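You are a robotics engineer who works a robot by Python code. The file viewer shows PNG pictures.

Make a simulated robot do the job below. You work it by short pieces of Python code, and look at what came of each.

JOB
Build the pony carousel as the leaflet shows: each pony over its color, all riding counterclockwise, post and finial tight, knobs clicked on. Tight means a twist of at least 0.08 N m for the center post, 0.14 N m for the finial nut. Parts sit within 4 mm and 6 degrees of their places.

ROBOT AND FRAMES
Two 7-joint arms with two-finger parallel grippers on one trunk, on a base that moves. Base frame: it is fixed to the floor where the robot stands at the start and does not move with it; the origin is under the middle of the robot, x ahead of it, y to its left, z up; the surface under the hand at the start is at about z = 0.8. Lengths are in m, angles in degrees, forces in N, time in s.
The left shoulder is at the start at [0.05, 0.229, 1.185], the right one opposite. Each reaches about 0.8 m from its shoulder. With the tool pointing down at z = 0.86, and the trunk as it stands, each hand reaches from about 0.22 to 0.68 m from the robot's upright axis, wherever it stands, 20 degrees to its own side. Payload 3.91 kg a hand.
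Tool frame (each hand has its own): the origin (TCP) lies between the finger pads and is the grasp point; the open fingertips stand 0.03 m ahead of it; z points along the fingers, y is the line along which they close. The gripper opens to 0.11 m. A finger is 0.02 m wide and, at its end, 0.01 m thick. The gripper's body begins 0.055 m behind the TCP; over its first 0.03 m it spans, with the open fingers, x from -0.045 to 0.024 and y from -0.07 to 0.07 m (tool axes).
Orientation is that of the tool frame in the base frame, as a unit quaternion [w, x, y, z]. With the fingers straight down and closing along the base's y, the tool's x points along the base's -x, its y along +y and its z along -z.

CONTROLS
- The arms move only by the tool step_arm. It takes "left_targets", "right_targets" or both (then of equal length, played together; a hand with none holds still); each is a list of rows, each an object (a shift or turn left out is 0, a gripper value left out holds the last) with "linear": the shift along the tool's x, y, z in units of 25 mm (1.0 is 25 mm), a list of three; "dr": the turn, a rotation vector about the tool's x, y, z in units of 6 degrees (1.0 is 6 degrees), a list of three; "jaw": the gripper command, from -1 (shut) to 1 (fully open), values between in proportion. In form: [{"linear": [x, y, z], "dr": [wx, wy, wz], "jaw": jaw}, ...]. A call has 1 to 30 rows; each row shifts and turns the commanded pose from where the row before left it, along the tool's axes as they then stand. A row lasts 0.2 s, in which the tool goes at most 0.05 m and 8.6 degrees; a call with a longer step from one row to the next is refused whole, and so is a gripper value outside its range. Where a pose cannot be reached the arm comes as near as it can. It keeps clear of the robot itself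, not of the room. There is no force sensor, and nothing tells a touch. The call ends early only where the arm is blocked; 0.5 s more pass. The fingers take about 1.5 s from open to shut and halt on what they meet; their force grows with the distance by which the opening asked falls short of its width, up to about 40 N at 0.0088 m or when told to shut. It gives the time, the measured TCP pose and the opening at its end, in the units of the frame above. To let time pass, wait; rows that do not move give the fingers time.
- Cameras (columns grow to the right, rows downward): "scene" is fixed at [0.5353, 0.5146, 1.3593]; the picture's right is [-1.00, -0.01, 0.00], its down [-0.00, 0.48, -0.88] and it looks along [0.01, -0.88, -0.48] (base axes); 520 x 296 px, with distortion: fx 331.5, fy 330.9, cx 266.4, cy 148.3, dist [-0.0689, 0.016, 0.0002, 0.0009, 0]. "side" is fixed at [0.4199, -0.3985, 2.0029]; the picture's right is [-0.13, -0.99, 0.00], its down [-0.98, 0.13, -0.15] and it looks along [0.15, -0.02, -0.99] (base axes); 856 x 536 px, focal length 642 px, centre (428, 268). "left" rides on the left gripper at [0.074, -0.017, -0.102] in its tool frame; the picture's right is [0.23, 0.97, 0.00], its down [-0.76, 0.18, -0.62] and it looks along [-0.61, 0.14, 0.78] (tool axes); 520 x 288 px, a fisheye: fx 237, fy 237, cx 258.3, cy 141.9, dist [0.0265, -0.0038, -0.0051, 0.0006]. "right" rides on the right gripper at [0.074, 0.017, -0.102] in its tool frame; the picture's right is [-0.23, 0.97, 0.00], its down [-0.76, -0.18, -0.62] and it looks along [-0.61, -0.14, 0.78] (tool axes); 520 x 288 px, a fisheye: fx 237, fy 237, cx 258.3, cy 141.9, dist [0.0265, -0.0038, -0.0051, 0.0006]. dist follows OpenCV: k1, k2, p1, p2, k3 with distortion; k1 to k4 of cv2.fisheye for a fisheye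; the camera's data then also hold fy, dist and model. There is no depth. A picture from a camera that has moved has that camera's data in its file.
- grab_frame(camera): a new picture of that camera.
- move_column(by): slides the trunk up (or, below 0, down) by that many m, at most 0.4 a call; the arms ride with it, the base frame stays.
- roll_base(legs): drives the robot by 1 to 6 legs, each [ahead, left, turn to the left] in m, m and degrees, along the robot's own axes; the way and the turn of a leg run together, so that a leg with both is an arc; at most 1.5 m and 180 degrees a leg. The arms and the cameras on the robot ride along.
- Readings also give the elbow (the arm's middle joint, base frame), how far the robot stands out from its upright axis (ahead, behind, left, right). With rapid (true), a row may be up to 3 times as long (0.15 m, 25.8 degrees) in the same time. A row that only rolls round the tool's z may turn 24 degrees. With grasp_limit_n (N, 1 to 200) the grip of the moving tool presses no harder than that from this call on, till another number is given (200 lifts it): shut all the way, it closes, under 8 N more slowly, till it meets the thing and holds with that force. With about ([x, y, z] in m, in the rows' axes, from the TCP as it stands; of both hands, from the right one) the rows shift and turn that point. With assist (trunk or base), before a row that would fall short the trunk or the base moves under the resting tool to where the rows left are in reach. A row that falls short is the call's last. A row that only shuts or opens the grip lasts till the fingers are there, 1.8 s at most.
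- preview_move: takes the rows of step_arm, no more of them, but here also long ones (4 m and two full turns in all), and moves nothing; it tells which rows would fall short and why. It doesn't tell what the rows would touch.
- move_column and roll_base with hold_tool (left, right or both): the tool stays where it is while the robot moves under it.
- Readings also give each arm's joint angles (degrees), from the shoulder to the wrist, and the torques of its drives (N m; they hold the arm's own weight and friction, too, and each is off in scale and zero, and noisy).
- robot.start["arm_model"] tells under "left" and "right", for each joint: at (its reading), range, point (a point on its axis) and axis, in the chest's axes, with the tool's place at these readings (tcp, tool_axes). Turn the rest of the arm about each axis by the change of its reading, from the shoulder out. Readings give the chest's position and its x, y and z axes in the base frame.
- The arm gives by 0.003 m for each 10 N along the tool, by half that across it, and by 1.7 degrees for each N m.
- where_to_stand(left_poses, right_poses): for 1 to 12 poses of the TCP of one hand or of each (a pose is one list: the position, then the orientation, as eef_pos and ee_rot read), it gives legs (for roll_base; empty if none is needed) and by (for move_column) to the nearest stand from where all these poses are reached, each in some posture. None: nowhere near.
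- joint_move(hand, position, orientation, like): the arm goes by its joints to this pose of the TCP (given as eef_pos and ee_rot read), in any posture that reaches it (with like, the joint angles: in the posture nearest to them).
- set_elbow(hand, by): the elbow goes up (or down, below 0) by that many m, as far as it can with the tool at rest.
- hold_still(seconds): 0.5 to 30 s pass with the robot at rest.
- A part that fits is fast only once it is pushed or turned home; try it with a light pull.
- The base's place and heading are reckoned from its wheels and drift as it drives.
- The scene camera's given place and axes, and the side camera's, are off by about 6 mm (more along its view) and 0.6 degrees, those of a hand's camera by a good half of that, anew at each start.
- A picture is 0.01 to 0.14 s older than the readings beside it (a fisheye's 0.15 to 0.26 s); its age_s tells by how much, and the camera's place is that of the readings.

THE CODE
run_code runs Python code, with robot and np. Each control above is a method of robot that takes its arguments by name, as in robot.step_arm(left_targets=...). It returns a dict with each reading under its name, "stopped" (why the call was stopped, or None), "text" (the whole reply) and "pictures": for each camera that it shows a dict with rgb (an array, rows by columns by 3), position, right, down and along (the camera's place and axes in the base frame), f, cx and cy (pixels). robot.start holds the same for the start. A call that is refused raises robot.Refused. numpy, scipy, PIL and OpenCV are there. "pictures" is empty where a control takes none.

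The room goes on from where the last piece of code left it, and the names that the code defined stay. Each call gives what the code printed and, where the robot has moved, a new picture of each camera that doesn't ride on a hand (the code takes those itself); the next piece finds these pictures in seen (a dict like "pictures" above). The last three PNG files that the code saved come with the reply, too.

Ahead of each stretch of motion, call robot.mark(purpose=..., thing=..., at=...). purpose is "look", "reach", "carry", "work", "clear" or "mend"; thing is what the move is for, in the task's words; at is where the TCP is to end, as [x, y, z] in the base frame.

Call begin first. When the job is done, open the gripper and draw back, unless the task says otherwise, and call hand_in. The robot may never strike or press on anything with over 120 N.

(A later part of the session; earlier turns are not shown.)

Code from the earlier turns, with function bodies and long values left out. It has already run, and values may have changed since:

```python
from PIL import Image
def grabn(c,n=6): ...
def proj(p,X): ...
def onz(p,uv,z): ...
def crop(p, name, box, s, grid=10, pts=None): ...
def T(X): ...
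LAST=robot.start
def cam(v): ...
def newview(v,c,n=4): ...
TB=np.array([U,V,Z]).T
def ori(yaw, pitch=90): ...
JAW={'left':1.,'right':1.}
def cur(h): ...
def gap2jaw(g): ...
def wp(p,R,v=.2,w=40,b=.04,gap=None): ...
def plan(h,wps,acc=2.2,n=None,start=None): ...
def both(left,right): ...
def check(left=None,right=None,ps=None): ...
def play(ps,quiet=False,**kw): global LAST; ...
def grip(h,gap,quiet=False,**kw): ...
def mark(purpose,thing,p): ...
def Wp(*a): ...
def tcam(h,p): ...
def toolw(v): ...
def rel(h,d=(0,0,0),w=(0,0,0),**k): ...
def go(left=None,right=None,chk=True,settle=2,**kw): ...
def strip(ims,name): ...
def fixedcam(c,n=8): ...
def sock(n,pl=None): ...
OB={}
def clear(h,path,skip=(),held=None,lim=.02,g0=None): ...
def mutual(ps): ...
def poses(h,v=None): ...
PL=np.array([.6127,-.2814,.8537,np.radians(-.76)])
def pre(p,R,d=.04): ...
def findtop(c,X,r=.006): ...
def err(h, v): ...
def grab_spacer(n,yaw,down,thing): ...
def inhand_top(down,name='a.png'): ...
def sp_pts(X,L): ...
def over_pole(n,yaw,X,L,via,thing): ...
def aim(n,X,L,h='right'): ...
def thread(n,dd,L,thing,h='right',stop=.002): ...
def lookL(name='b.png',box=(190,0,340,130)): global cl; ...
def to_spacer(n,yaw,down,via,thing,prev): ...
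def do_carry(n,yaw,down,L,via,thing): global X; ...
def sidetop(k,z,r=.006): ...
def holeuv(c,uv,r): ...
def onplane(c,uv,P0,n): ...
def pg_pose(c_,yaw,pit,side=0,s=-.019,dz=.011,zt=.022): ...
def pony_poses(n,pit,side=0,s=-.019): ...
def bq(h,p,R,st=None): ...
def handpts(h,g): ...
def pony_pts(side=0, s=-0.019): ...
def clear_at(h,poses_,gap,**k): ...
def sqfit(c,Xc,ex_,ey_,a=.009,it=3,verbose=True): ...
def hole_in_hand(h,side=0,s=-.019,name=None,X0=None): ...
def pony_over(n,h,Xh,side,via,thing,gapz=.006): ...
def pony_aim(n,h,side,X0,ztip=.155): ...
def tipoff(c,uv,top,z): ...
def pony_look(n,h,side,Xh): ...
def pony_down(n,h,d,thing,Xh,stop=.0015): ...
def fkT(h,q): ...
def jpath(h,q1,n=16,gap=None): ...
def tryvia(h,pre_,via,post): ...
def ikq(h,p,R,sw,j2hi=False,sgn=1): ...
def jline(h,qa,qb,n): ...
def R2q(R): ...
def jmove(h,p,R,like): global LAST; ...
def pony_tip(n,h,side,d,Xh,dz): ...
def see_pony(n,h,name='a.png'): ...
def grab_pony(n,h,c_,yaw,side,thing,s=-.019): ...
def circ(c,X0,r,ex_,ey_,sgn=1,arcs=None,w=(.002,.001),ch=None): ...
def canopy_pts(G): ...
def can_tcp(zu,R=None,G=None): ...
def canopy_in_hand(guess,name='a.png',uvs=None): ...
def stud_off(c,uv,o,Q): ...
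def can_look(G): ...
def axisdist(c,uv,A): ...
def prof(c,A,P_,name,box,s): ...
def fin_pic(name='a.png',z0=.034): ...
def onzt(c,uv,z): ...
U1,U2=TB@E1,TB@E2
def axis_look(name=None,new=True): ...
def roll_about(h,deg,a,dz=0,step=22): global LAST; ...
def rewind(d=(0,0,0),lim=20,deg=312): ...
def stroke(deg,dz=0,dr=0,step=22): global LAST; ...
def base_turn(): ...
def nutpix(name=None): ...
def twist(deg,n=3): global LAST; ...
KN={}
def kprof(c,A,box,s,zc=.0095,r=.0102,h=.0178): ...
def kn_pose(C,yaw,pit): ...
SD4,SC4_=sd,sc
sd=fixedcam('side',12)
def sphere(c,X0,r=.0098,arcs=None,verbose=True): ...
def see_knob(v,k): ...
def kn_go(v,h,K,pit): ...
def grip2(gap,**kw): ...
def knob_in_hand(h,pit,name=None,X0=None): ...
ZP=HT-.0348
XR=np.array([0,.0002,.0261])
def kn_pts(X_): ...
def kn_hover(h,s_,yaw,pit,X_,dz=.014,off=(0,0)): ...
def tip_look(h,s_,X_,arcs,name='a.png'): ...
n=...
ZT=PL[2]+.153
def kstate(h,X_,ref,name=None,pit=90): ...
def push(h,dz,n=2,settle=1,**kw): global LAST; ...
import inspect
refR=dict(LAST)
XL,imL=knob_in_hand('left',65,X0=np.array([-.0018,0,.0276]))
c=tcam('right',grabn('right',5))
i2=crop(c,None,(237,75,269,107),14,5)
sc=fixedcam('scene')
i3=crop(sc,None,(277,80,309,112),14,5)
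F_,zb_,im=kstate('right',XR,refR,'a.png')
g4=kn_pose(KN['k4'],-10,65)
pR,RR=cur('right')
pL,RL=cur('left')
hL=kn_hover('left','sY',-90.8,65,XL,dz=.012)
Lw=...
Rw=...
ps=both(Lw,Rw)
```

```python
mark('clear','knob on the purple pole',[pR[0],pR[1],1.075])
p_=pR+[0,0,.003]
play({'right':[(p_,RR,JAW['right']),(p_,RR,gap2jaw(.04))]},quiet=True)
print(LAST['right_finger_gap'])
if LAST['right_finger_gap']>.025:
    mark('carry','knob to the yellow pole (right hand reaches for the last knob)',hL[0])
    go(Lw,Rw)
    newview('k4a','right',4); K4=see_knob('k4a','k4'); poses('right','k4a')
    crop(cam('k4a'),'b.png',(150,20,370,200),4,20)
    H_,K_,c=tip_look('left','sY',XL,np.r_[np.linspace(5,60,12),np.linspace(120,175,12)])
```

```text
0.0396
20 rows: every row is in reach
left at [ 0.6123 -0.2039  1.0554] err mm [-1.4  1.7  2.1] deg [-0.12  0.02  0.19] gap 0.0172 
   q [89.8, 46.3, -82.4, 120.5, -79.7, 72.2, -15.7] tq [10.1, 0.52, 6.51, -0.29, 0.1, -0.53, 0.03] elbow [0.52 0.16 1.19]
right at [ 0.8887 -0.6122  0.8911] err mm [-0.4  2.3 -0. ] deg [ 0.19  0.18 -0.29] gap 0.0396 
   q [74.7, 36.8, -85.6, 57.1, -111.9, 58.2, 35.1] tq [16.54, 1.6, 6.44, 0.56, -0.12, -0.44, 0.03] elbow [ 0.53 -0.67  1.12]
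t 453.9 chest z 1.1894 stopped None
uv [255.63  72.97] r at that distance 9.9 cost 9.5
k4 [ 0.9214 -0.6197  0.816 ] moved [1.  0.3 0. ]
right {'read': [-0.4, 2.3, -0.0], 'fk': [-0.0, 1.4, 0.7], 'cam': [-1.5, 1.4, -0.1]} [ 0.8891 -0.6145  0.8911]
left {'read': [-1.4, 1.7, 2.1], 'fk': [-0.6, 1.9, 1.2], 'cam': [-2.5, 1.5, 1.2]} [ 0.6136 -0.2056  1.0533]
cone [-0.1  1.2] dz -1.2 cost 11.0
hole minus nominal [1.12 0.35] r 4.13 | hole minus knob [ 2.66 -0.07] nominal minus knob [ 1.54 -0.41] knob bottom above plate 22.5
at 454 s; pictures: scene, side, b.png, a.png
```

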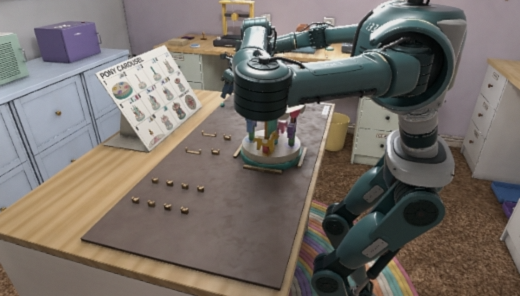

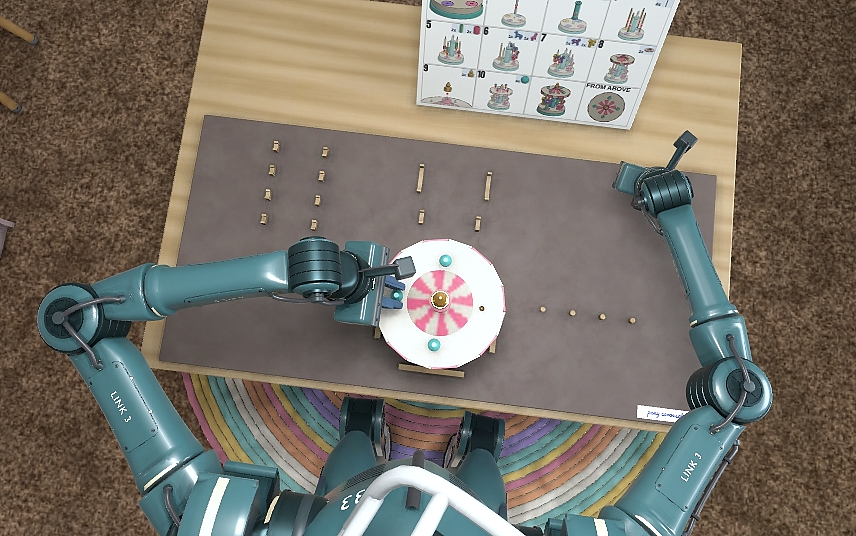

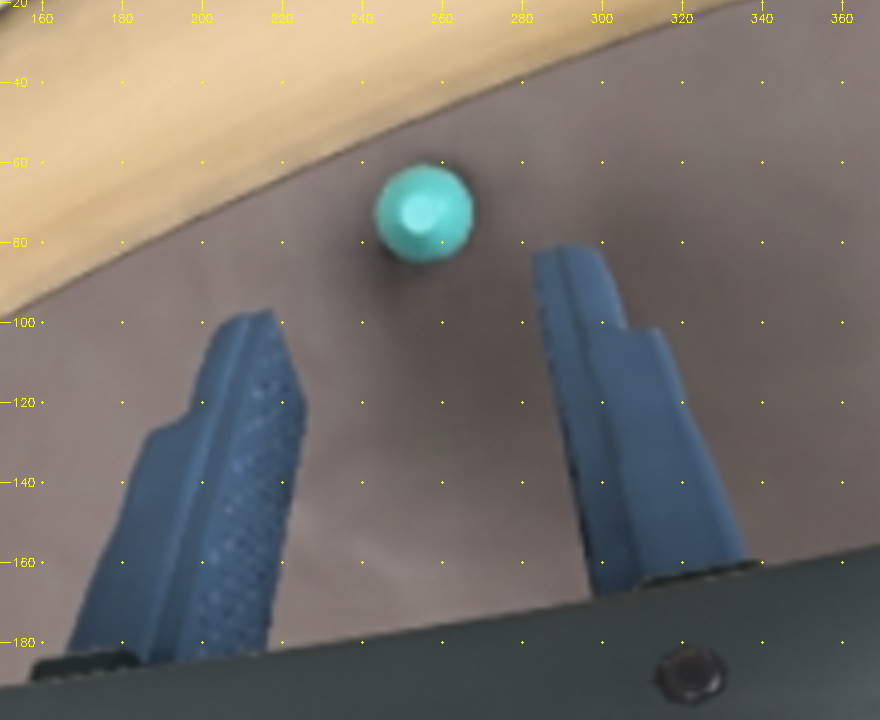

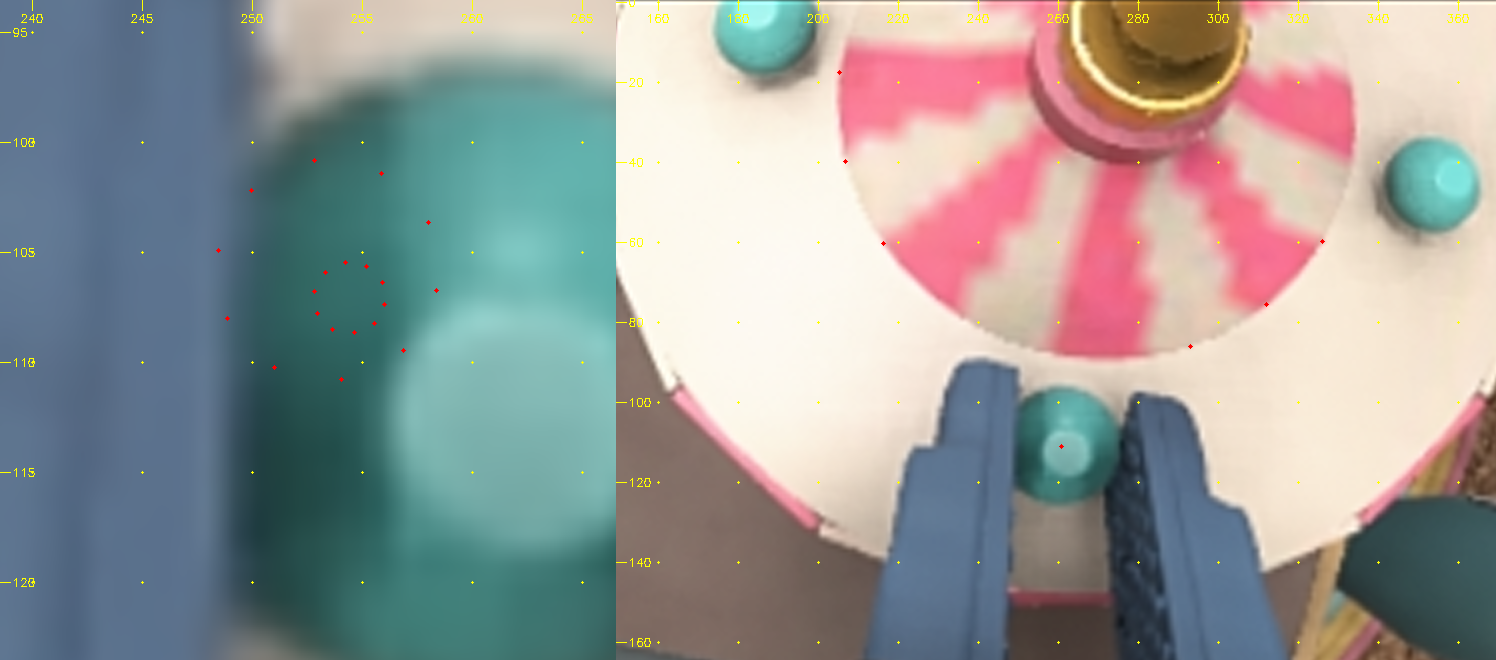

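```python
c=cam('Tqleft'); P_,R_=toolw('Tqleft')
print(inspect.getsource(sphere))
KC={}
for s_,uv in (('sB',(187,6)),('sP',(353,45.5))):
    n,d=sphere(c,onz(c,uv,ZP+.0088)[0]); X_=T(c['position']+n*(ZP+.0088-c['position'][2])/n[2]); KC[s_]=X_; print(s_,((X_-sock(s_))[:2]*1e3).round(1))
n,d=sphere(c,P_+R_@XL,arcs=np.radians(np.r_[np.linspace(-55,55,23),180+np.linspace(-55,55,23)])); zk=T(P_+R_@XL)[2]
Kh=T(c['position']+n*(zk-c['position'][2])/n[2]); print('held',((Kh-sock('sY'))[:2]*1e3).round(2),((T(P_+R_@XL)-sock('sY'))[:2]*1e3).round(2))
for arcs in (np.linspace(-10,190,41),np.linspace(0,180,37),np.r_[np.linspace(0,60,13),np.linspace(120,180,13)]):
    C_,r,k=circ(c,TB@np.r_[PL[:2],ZP],.0517,U1,U2,sgn=0,arcs=np.radians(arcs),w=(.005,.002,.001)); print(((T(C_)-PL[:3])[:2]*1e3).round(2),round(r*1e3,2),round(k,1))
sd=fixedcam('side'); strip([crop(sd,None,(378,276,418,316),16,5),crop(SD4,None,(378,276,418,316),16,5)],'a.png')
```

```text
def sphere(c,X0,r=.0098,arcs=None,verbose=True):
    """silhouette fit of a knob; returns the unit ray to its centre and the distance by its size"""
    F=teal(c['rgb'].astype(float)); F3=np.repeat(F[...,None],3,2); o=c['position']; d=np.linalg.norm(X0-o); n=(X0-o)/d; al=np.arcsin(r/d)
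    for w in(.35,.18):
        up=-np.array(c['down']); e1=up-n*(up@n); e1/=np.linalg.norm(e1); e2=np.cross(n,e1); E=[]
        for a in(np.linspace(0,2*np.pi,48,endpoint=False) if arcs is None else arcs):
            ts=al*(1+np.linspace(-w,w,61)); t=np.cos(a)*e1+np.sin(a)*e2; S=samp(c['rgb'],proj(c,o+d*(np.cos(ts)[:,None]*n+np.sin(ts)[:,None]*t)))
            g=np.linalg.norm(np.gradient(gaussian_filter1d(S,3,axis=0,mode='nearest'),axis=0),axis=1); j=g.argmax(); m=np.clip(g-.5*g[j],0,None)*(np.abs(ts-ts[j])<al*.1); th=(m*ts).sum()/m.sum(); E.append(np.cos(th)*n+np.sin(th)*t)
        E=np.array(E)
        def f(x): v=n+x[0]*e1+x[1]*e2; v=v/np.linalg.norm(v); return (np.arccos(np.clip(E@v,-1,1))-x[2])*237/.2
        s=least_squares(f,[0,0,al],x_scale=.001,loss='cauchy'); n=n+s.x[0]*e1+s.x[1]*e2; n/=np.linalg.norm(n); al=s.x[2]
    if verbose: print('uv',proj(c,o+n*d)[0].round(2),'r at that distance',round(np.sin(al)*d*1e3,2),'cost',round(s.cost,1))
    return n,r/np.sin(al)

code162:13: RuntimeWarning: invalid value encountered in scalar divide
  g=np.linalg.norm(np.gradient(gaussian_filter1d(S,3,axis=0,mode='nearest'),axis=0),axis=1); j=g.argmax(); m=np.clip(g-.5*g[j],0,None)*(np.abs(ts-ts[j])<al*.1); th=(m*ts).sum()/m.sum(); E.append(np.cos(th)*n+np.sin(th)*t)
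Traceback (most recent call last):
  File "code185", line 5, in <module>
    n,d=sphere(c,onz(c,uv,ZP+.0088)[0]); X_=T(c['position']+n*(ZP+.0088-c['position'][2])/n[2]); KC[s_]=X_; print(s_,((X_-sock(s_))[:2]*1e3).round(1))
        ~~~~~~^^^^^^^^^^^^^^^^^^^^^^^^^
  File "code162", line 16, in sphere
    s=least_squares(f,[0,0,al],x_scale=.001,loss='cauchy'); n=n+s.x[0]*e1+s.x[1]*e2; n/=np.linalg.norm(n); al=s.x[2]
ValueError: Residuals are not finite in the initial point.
at 454 s; pictures: none, as the robot has not moved
```

```python
KC={}
for s_,uv,ar in (('sB',(187,6),np.radians(np.linspace(70,290,30))),('sP',(353,45.5),None)):
    try:
        n,d=sphere(c,onz(c,uv,ZP+.0088)[0],arcs=ar); X_=T(c['position']+n*(ZP+.0088-c['position'][2])/n[2]); KC[s_]=X_; print(s_,((X_-sock(s_))[:2]*1e3).round(1))
    except Exception as e: print(e)
n,d=sphere(c,P_+R_@XL,arcs=np.radians(np.r_[np.linspace(-55,55,23),180+np.linspace(-55,55,23)])); zk=T(P_+R_@XL)[2]
Kh=T(c['position']+n*(zk-c['position'][2])/n[2]); print('held',((Kh-sock('sY'))[:2]*1e3).round(2),((T(P_+R_@XL)-sock('sY'))[:2]*1e3).round(2))
for arcs in (np.linspace(-10,190,41),np.linspace(0,180,37),np.r_[np.linspace(0,60,13),np.linspace(120,180,13)]):
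    C_,r,k=circ(c,TB@np.r_[PL[:2],ZP],.0517,U1,U2,sgn=0,arcs=np.radians(arcs),w=(.005,.002,.001)); print(((T(C_)-PL[:3])[:2]*1e3).round(2),round(r*1e3,2),round(k,1))
sd=fixedcam('side'); strip([crop(sd,None,(378,276,418,316),16,5),crop(SD4,None,(378,276,418,316),16,5)],'a.png')
```

```text
uv [186.93   5.92] r at that distance 9.73 cost 15.9
sB [0.1 1.1]
uv [353.57  45.77] r at that distance 9.79 cost 9.9
sP [-1.3  1.4]
uv [260.89 110.97] r at that distance 9.72 cost 16.4
held [-1.58  1.51] [-1.65  1.61]
[-0.26  0.76] 52.09 20.8
[-0.26  0.81] 52.06 17.4
[-0.25  0.86] 52.04 11.6
at 454 s; pictures: a.png
```

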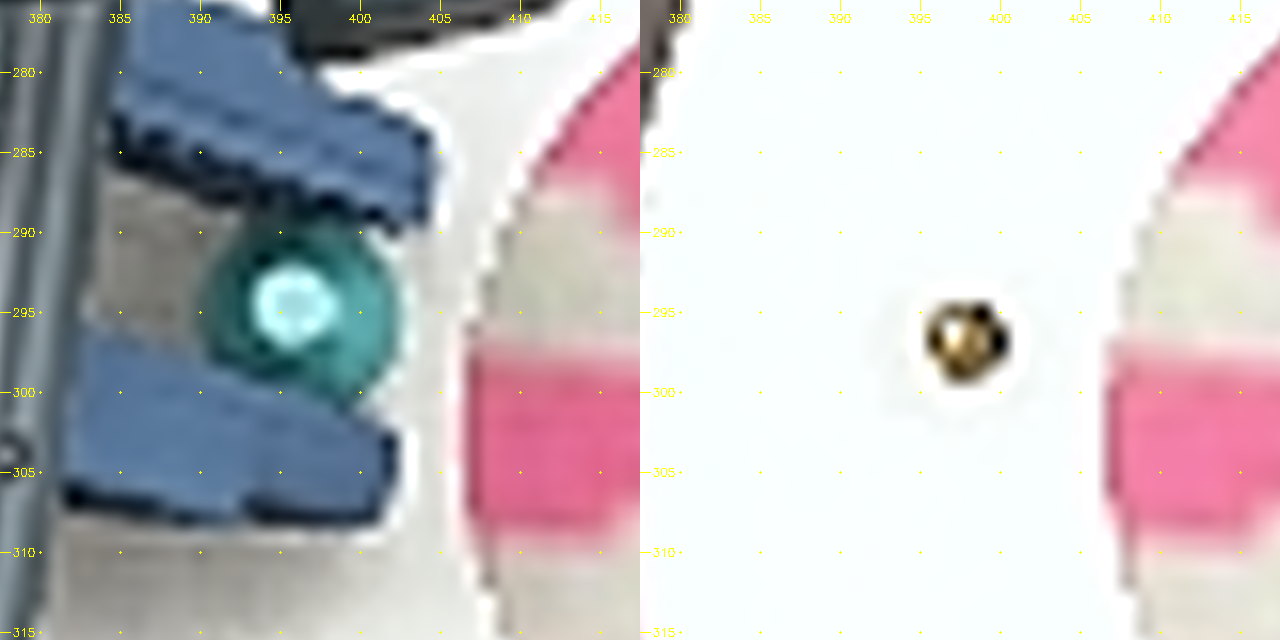

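```python
a=T(onz(sd,(395.9,294.6),ZP+.0225+.0176)[0]); b=T(onz(SD4,(397.6,296.7),ZT-.003)[0]); b2=T(onz(SD4,(397.9,296.8),ZP)[0]); print(a,b,((b-a)*1e3).round(1),((b2-a)*1e3).round(1))
```

```text
[ 0.61291888 -0.21516158  1.037     ] [ 0.61354603 -0.21607786  1.0037    ] [  0.6  -0.9 -33.3] [  1.2  -1.  -40.1]
at 454 s; pictures: none, as the robot has not moved
```

```python
refL=dict(LAST)
Rw=kn_go('k4a','right',K4,65)
Lw=[rel('left',(0.001,-0.0006,-0.008),v=.04,b=.004),rel('left',(0.001,-0.0006,-0.020),v=.025)]
mark('carry','knob onto the yellow pole (right hand reaches round the last knob)',Lw[-1]['p'])
go(Lw,Rw)
F_,zb_,im=kstate('left',XL,refL,pit=65)
newview('k4b','right',4); poses('right','k4b'); P_,R_=toolw('k4b'); K4b=see_knob('k4b','k4'); X4=R_.T@(TB@K4b-P_); print('knob in tool',(X4*1e3).round(1))
strip([im,crop(cam('k4b'),None,(222,65,298,140),6,10)],'a.png')
```

```text
6 rows: every row is in reach
left at [ 0.6157 -0.2055  1.0359] err mm [1.  0.7 2.6] deg [-0.05 -0.07  0.12] gap 0.0172 
   q [87.7, 46.2, -83.7, 120.3, -82.2, 70.6, -16.2] tq [9.88, -0.06, 6.36, -0.28, 0.03, -0.59, 0.05] elbow [0.52 0.16 1.18]
right at [ 0.9111 -0.6175  0.8417] err mm [-2.3  1.7  0.4] deg [ 0.19  0.18 -0.29] gap 0.0396 
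   q [70.6, 26.8, -84.1, 37.0, -108.5, 51.4, 24.4] tq [18.76, 2.2, 4.62, 0.72, -0.03, -0.33, -0.03] elbow [ 0.55 -0.63  1.1 ]
t 455.6 chest z 1.1894 stopped None
left {'read': [1.0, 0.7, 2.6], 'fk': [0.7, 1.6, 2.6]} [ 0.6146 -0.2062  1.0333]
left F [-0.3  0.8  1.1] knob bottom above plate 4.4 asked 1.8 gap 0.0172
right {'read': [-2.3, 1.7, 0.4], 'fk': [-1.4, 1.3, -0.5], 'cam': [-2.4, 0.3, -0.6]} [ 0.9134 -0.6192  0.8413]
uv [253.9  108.37] r at that distance 10.01 cost 12.9
k4 [ 0.9202 -0.62    0.816 ] moved [-0.1 -0.   0. ]
knob in tool [-2.1  0.4 27. ]
at 456 s; pictures: scene, side, a.png
```

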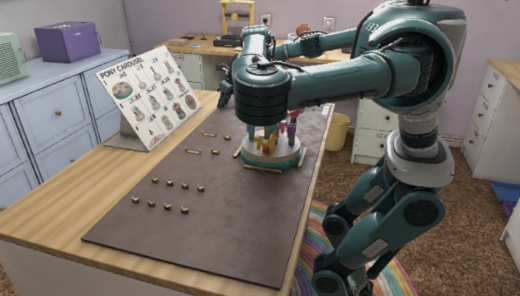

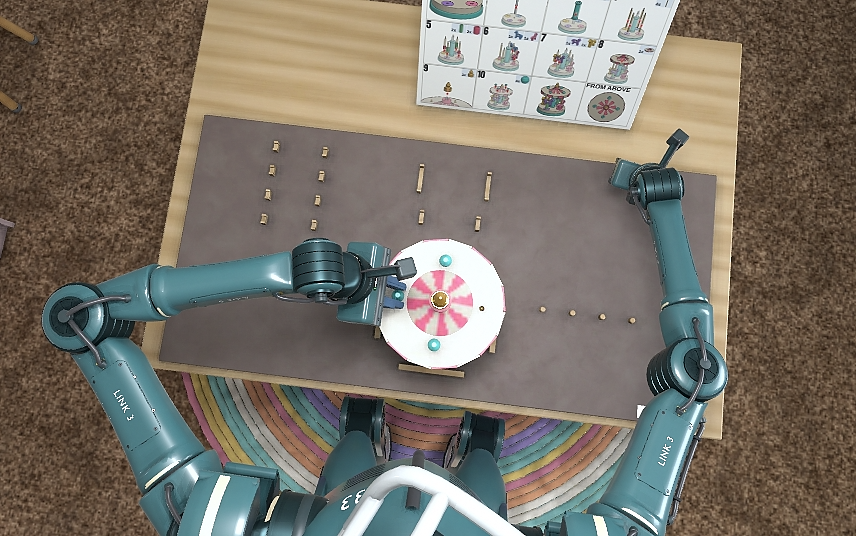

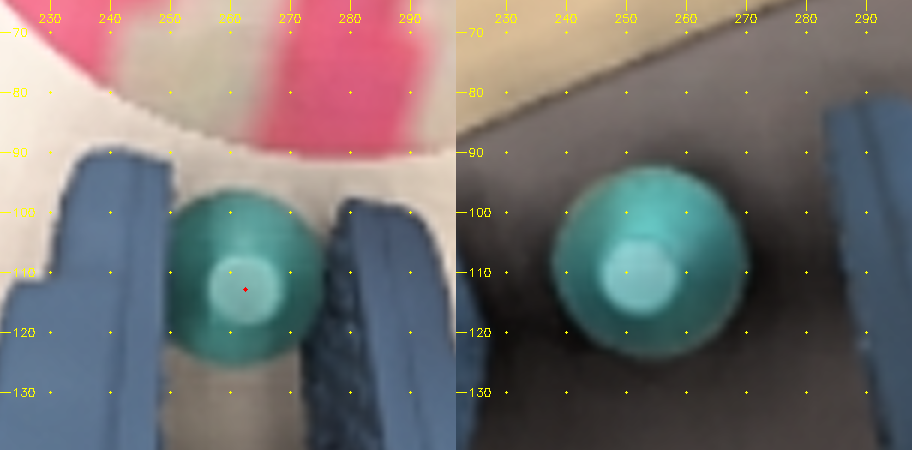

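```python
mark('reach','knob',cur('right')[0])
grip('right',0,grasp_limit_n=30)
XR,imR=knob_in_hand('right',65,X0=X4)
mark('work','press knob onto the yellow pole',cur('left')[0]-[0,0,.012])
push('left',0.012,n=5,settle=2,grasp_limit_n=40)
F_,zb_,im=kstate('left',XL,refL,pit=65)
Image.fromarray(imR).save('b.png'); Image.fromarray(im).save('a.png')
```

```text
right at [ 0.9112 -0.6177  0.8419] err mm [-2.2  1.5  0.6] deg [ 0.19  0.18 -0.29] gap 0.0175 
   q [70.7, 26.9, -84.1, 37.0, -108.5, 51.4, 24.4] tq [18.15, 1.87, 4.69, 0.7, -0.05, -0.41, -0.02] elbow [ 0.55 -0.63  1.1 ]
t 456.9 chest z 1.1894 stopped None
uv [253.44 108.55] r at that distance 10.14 cost 27.5
right knob in hand [-2.12  0.1  26.97] by size [ 0.4  0.8 22.6]
left {'read': [0.1, 1.2, 10.3], 'fk': [-1.6, 1.6, 9.3]} [ 0.6146 -0.2062  1.0213]
left F [ 0.3 -0.  16.4] knob bottom above plate -0.4 asked -10.2 gap 0.0172
at 458 s; pictures: scene, side, b.png, a.png
```

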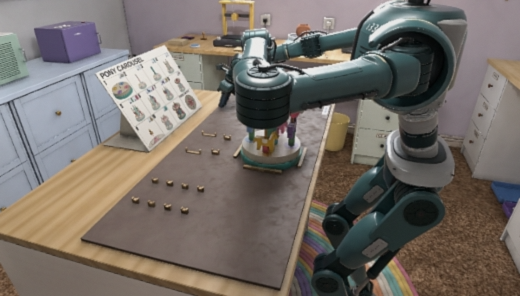

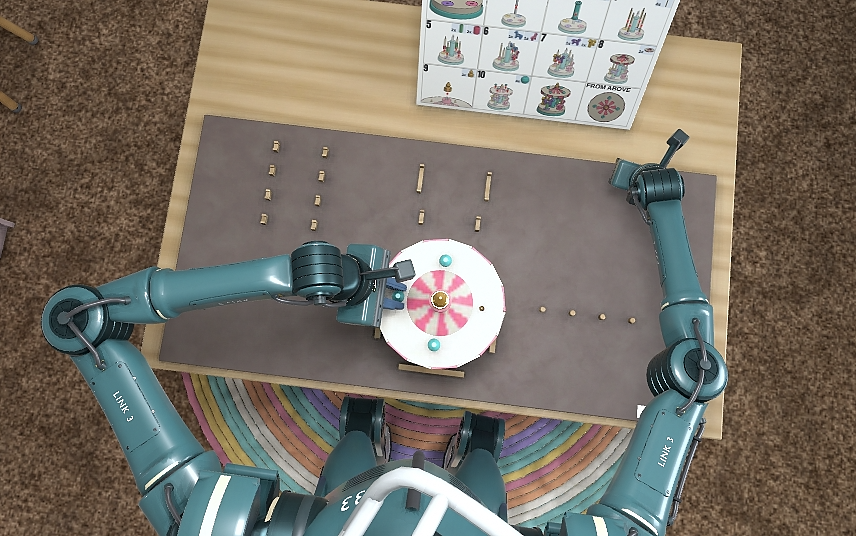

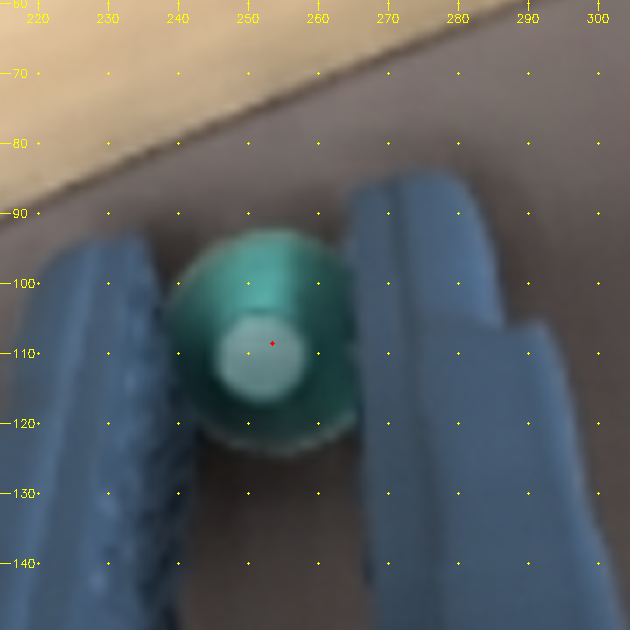

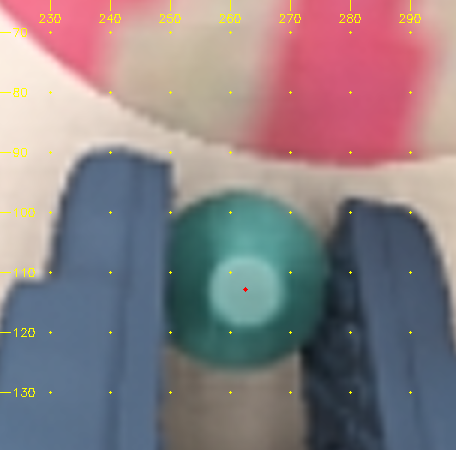

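```python
ct=tcam('right',grabn('right',1))
Y=np.r_[sock('sY')[:2],ZP+.006]
for p,hd in (((0.72,-0.42,1.07),20),((0.72,-0.42,1.07),35),((0.72,-0.40,1.06),30),((0.74,-0.42,1.05),30),((0.74,-0.42,1.05),45),((0.72,-0.44,1.04),30)):
    R=ori(hd,65); p=np.array(p); o=p+R@ct['position']; uv=proj(ct,[R.T@(Y-p)])[0]
    L=o+np.linspace(0,1,200)[:,None]*(Y-o); k=np.hypot(*(L[:,:2]-PL[:2]).T).argmin()
    print(p,hd,uv.round(),'dist',np.linalg.norm(Y-o).round(3),'elev',np.degrees(np.arcsin((o-Y)[2]/np.linalg.norm(Y-o))).round(),'azim',np.degrees(np.arctan2((o-Y)[0],-(o-Y)[1])).round(),'miss axis',np.hypot(*(L[k,:2]-PL[:2])).round(3),'z',L[k,2].round(3))
```

```text
[ 0.72 -0.42  1.07] 20 [ 80. 182.] dist 0.317 elev 37.0 azim 32.0 miss axis 0.035 z 1.044
[ 0.72 -0.42  1.07] 35 [ 64. 133.] dist 0.313 elev 37.0 azim 33.0 miss axis 0.037 z 1.045
[ 0.72 -0.4   1.06] 30 [ 73. 158.] dist 0.295 elev 37.0 azim 35.0 miss axis 0.039 z 1.043
[ 0.74 -0.42  1.05] 30 [ 56. 170.] dist 0.312 elev 33.0 azim 36.0 miss axis 0.04 z 1.037
[ 0.74 -0.42  1.05] 45 [ 44. 117.] dist 0.307 elev 33.0 azim 38.0 miss axis 0.041 z 1.037
[ 0.72 -0.44  1.04] 30 [ 40. 151.] dist 0.312 elev 31.0 azim 30.0 miss axis 0.034 z 1.037
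at 458 s; pictures: none, as the robot has not moved
```

```python
OB.pop('k4',None)
pR,RR=cur('right')
Wt=(np.array([0.71,-0.405,1.055]),ori(38,65))
Rw=[wp(pR+[-0.008,0.002,.06],RR,v=.15,b=.04),wp([0.79,-0.49,1.03],ori(18,65),v=.23,b=.06),wp(*Wt,v=.2)]
hR=kn_hover('right','sK',89.2,65,XR,dz=.012)
ps={'right':plan('right',Rw)}; check(ps=ps); clear('right',ps['right'],held=kn_pts(XR)); mutual(ps)
tryvia('right',ps['right'][::2],[wp(*Wt),wp((Wt[0]+hR[0])/2+[0,0,.02],ori(65,65))],[hR,(hR[0]-[0,0,.035],hR[1])])
mark('work','press knob onto the yellow pole',cur('left')[0]-[0,0,.0035])
push('left',0.0035,n=2,settle=2)
F_,zb_,im=kstate('left',XL,refL,'b.png',pit=65)
```

```text
13 rows: every row is in reach
right clearances: {'finger-mat': (4, 0), 'held-mat': (-1, 0)}
hands apart 122 at row 12
11 every row is in reach
left {'read': [0.2, 0.7, 13.4], 'fk': [-0.8, 1.7, 11.8]} [ 0.6146 -0.2062  1.0178]
left F [-1.8  2.6 24.2] knob bottom above plate -1.1 asked -13.7 gap 0.0172
at 459 s; pictures: scene, side, b.png
```

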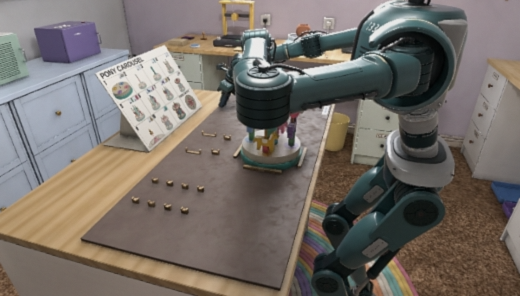

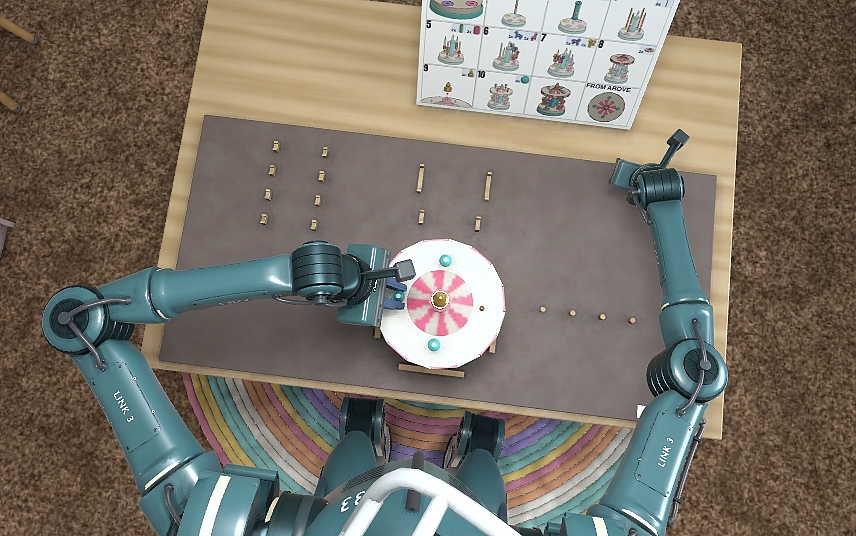

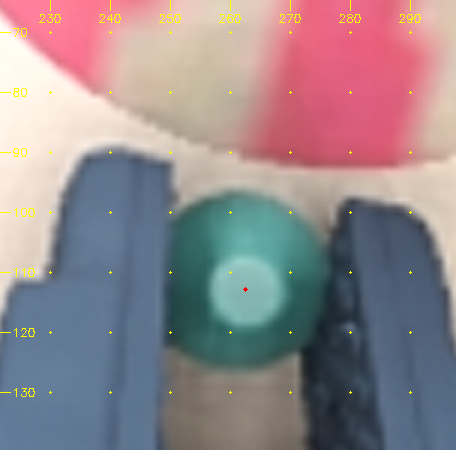

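```python
Lw=[rel('left',(0,0,0.030),v=.03)]
mark('carry','last knob toward the pink pole (left hand checks its knob with a light pull)',Wt[0])
go(Lw,Rw)
F_,zb_,im=kstate('left',XL,refL,pit=65)
newview('Yw','right',8); c=cam('Yw'); u=proj(c,TB@Y)[0].round().astype(int); print(u)
crop(c,'a.png',(u[0]-25,u[1]-25,u[0]+25,u[1]+25),18,10)
crop(c,'b.png',(0,0,400,288),3,40)
```

```text
13 rows: every row is in reach
left at [ 0.6138 -0.2047  1.0492] err mm [-0.8  1.5  1.4] deg [-0.05 -0.07  0.12] gap 0.0172 
   q [90.8, 46.1, -84.0, 120.2, -79.6, 71.1, -15.9] tq [10.8, 0.26, 6.92, -0.7, 0.15, -0.66, 0.06] elbow [0.52 0.16 1.19]
right at [ 0.7082 -0.4042  1.0546] err mm [-1.8  0.8 -0.4] deg [ 0.11  0.08 -0.54] gap 0.0175 
   q [89.5, 45.7, -81.9, 112.4, -99.1, 75.3, 29.0] tq [12.82, 0.84, 8.3, -0.19, -0.11, -0.45, 0.0] elbow [ 0.51 -0.72  1.19]
t 462.4 chest z 1.1876 stopped None
left {'read': [-0.8, 1.5, 1.4], 'fk': [-1.0, 1.3, 2.6]} [ 0.6146 -0.2062  1.0478]
left F [-0.1 -0.  -1.6] knob bottom above plate 18.3 asked 16.3 gap 0.0172
[ 62 123]
at 462 s; pictures: scene, side, a.png, b.png
```

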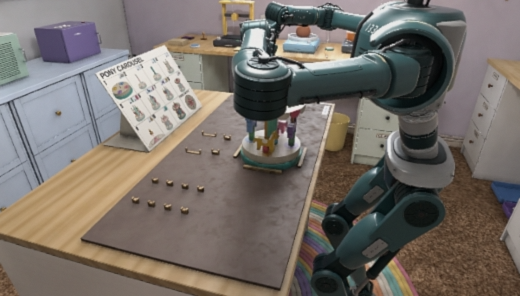

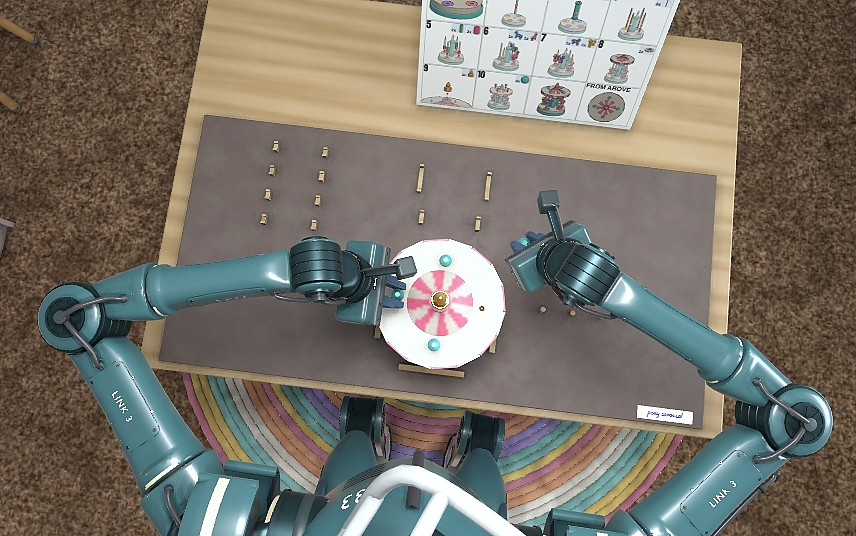

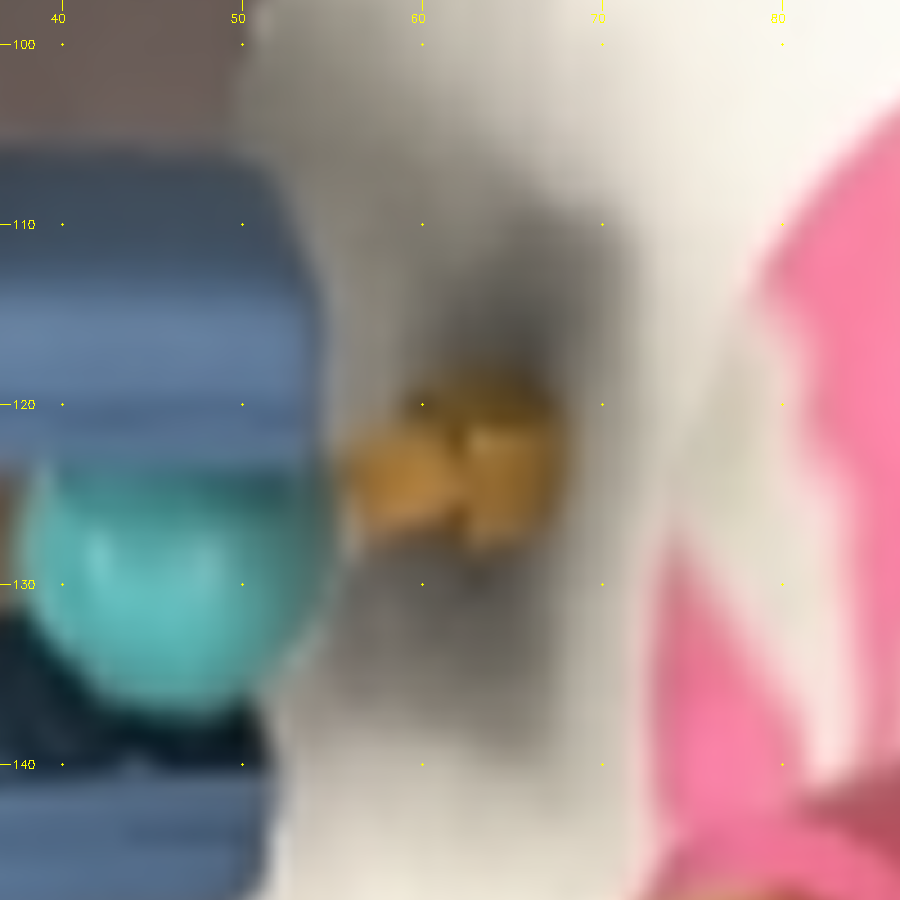

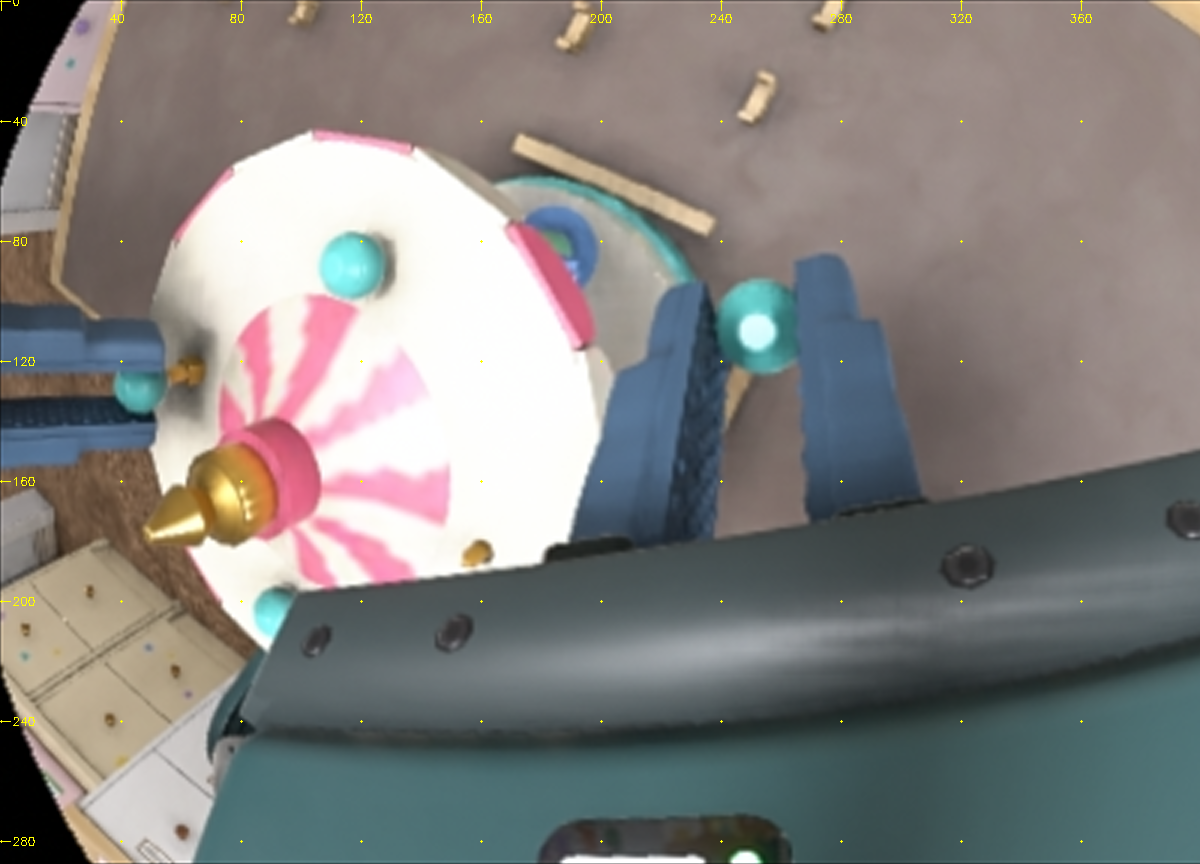

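```python
mark('work','press knob and yellow pole back home',cur('left')[0]-[0,0,.021])
push('left',0.0215,n=6,settle=2)
F_,zb_,im=kstate('left',XL,refL,'a.png',pit=65)
OB['kY']=(*sock('sY')[:2],0.0098,ZP,ZP+.019)
c=cam('Yw'); u=proj(c,TB@np.r_[sock('sK')[:2],ZP+.004])[0].round().astype(int)
An=np.linspace(0,6.283,10,endpoint=False); H_=np.r_[sock('sK')[:2],ZP]
crop(c,'b.png',(u[0]-14,u[1]-12,u[0]+14,u[1]+12),28,5,pts=proj(c,Wp(*[H_+[r_*np.cos(a),r_*np.sin(a),z] for r_,z in((.00395,0),(.0012,ZT-ZP)) for a in An])))
ct=tcam('left',grabn('left',1)); Kp=np.r_[sock('sK')[:2],ZP+.006]
for p,hd in (((0.71,-0.158,1.055),-38),((0.73,-0.12,1.07),-38),((0.74,-0.11,1.08),-35),((0.75,-0.12,1.07),-40),((0.73,-0.10,1.09),-35)):
    R=ori(hd,65); p=np.array(p); o=p+R@ct['position']; uv=proj(ct,[R.T@(Kp-p)])[0]
    L=o+np.linspace(0,1,200)[:,None]*(Kp-o); k=np.hypot(*(L[:,:2]-PL[:2]).T).argmin()
    print(p,hd,uv.round(),'dist',np.linalg.norm(Kp-o).round(3),'elev',np.degrees(np.arcsin((o-Kp)[2]/np.linalg.norm(Kp-o))).round(),'azim',np.degrees(np.arctan2((o-Kp)[0],(o-Kp)[1])).round(),'miss axis',np.hypot(*(L[k,:2]-PL[:2])).round(3),'z',L[k,2].round(3))
```

```text
left {'read': [-0.5, 2.5, 4.0], 'fk': [-1.5, 2.7, 4.7]} [ 0.6146 -0.2062  1.0263]
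left F [ 0.5 -0.7  4.8] knob bottom above plate -0.8 asked -5.2 gap 0.0172
[ 0.71  -0.158  1.055] -38 [451. 125.] dist 0.292 elev 38.0 azim 34.0 miss axis 0.036 z 1.045
[ 0.73 -0.12  1.07] -38 [462. 124.] dist 0.335 elev 36.0 azim 33.0 miss axis 0.035 z 1.042
[ 0.74 -0.11  1.08] -35 [460. 137.] dist 0.353 elev 35.0 azim 34.0 miss axis 0.036 z 1.042
[ 0.75 -0.12  1.07] -40 [465. 131.] dist 0.344 elev 34.0 azim 37.0 miss axis 0.039 z 1.039
[ 0.73 -0.1   1.09] -35 [458. 126.] dist 0.361 elev 36.0 azim 31.0 miss axis 0.033 z 1.045
at 464 s; pictures: scene, side, a.png, b.png
```

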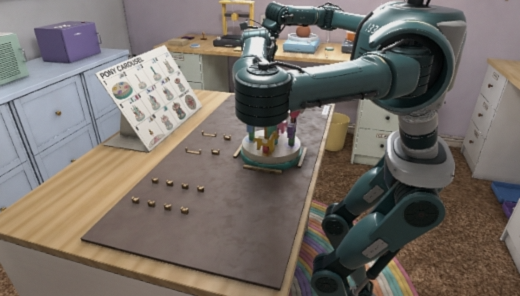

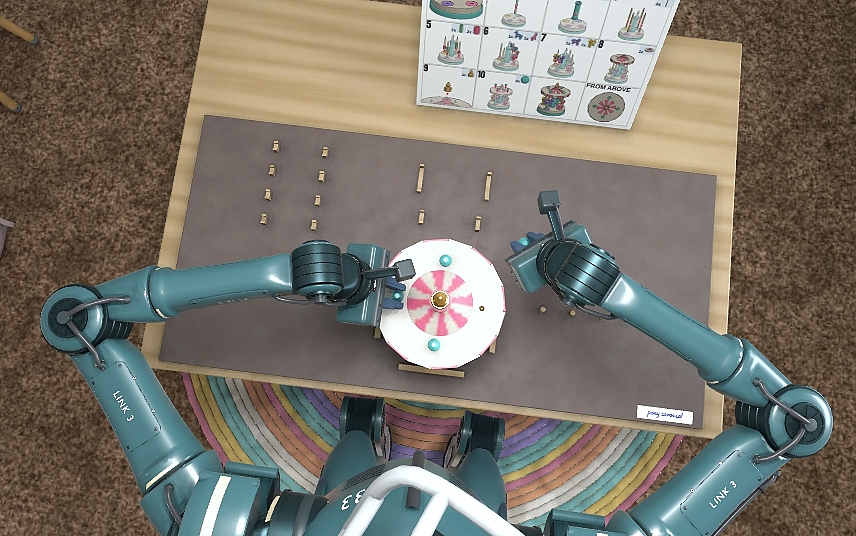

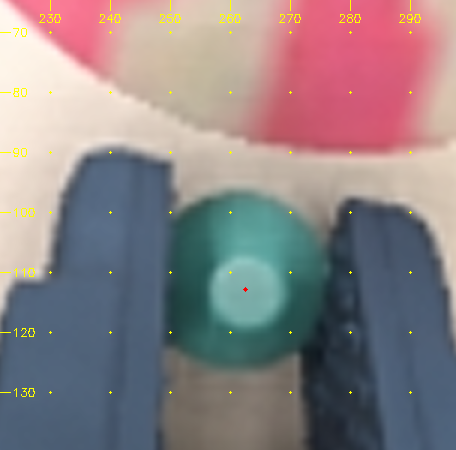

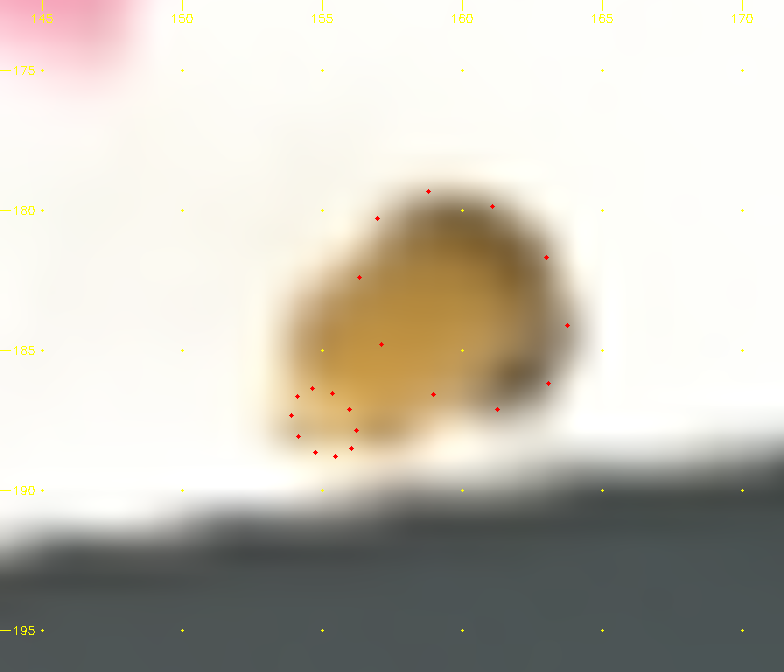

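```python
pL,RL=cur('left'); p_=pL+[0,0,.004]
Lw=[wp(p_+[0,0.012,.04],RL,v=.15,b=.02,gap=.04),wp([0.73,-0.12,1.07],ori(-38,65),v=.2)]
hR=kn_hover('right','sK',89.2,65,XR,dz=.012)
Rw=[wp(hR[0]+[0.01,-0.008,.022],hR[1],v=.15,b=.025),wp(hR[0],hR[1],v=.06)]
ps=both(Lw,Rw); ok=check(ps=ps); b1=clear('left',ps['left']); b2=clear('right',ps['right'],held=kn_pts(XR)); mutual(ps)
if ok and min(d for d,k in b2.values())>.004:
    mark('clear','knob on the yellow pole',Lw[-1]['p'])
    play({'left':[(p_,RL,JAW['left']),(p_,RL,gap2jaw(.04))]},quiet=True)
    print(LAST['left_finger_gap'])
    if LAST['left_finger_gap']>.025:
        mark('carry','knob to the pink pole (left hand draws back)',hR[0])
        go(Lw,Rw)
        newview('Tqright','right',6); c=cam('Tqright'); poses('right','Tqright'); P_,R_=toolw('Tqright')
        crop(c,'a.png',(130,0,390,190),4,20)
        sd=fixedcam('side'); strip([crop(sd,None,(462,288,502,328),16,5),crop(SD4,None,(462,288,502,328),16,5)],'b.png')
        newview('Kw','left',8); crop(cam('Kw'),'c.png',(380,60,520,200),6,20)
```

```text
11 rows: every row is in reach
left clearances: {'finger-polesY': (14, 0), 'finger-can2': (-1, 0), 'finger-kY': (9, 0)}
right clearances: {'held-polesK': (7, 10), 'finger-polesK': (13, 10), 'held-can2': (18, 10)}
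hands apart 125 at row 0
0.0402
11 rows: every row is in reach
left at [ 0.7285 -0.119   1.0719] err mm [-1.5  1.   1.9] deg [-0.03  0.    0.06] gap 0.0402 
   q [95.3, 51.2, -86.0, 109.7, -93.6, 73.4, 23.0] tq [11.16, -0.83, 6.94, -0.55, -0.15, -0.5, 0.0] elbow [0.5  0.18 1.21]
right at [ 0.6095 -0.3571  1.0524] err mm [-2.1 -0.4 -0.4] deg [ 0.23  0.02 -0.32] gap 0.0175 
   q [85.0, 45.5, -76.9, 120.2, -81.4, 75.7, -15.8] tq [11.65, 1.15, 7.47, 0.35, 0.05, -0.5, -0.02] elbow [ 0.51 -0.71  1.17]
t 467.7 chest z 1.187 stopped None
right {'read': [-2.1, -0.4, -0.4], 'fk': [-2.2, -0.4, -0.7], 'cam': [-0.8, -1.6, -0.1]} [ 0.6116 -0.3567  1.0528]
at 468 s; pictures: scene, side, a.png, b.png, c.png
```

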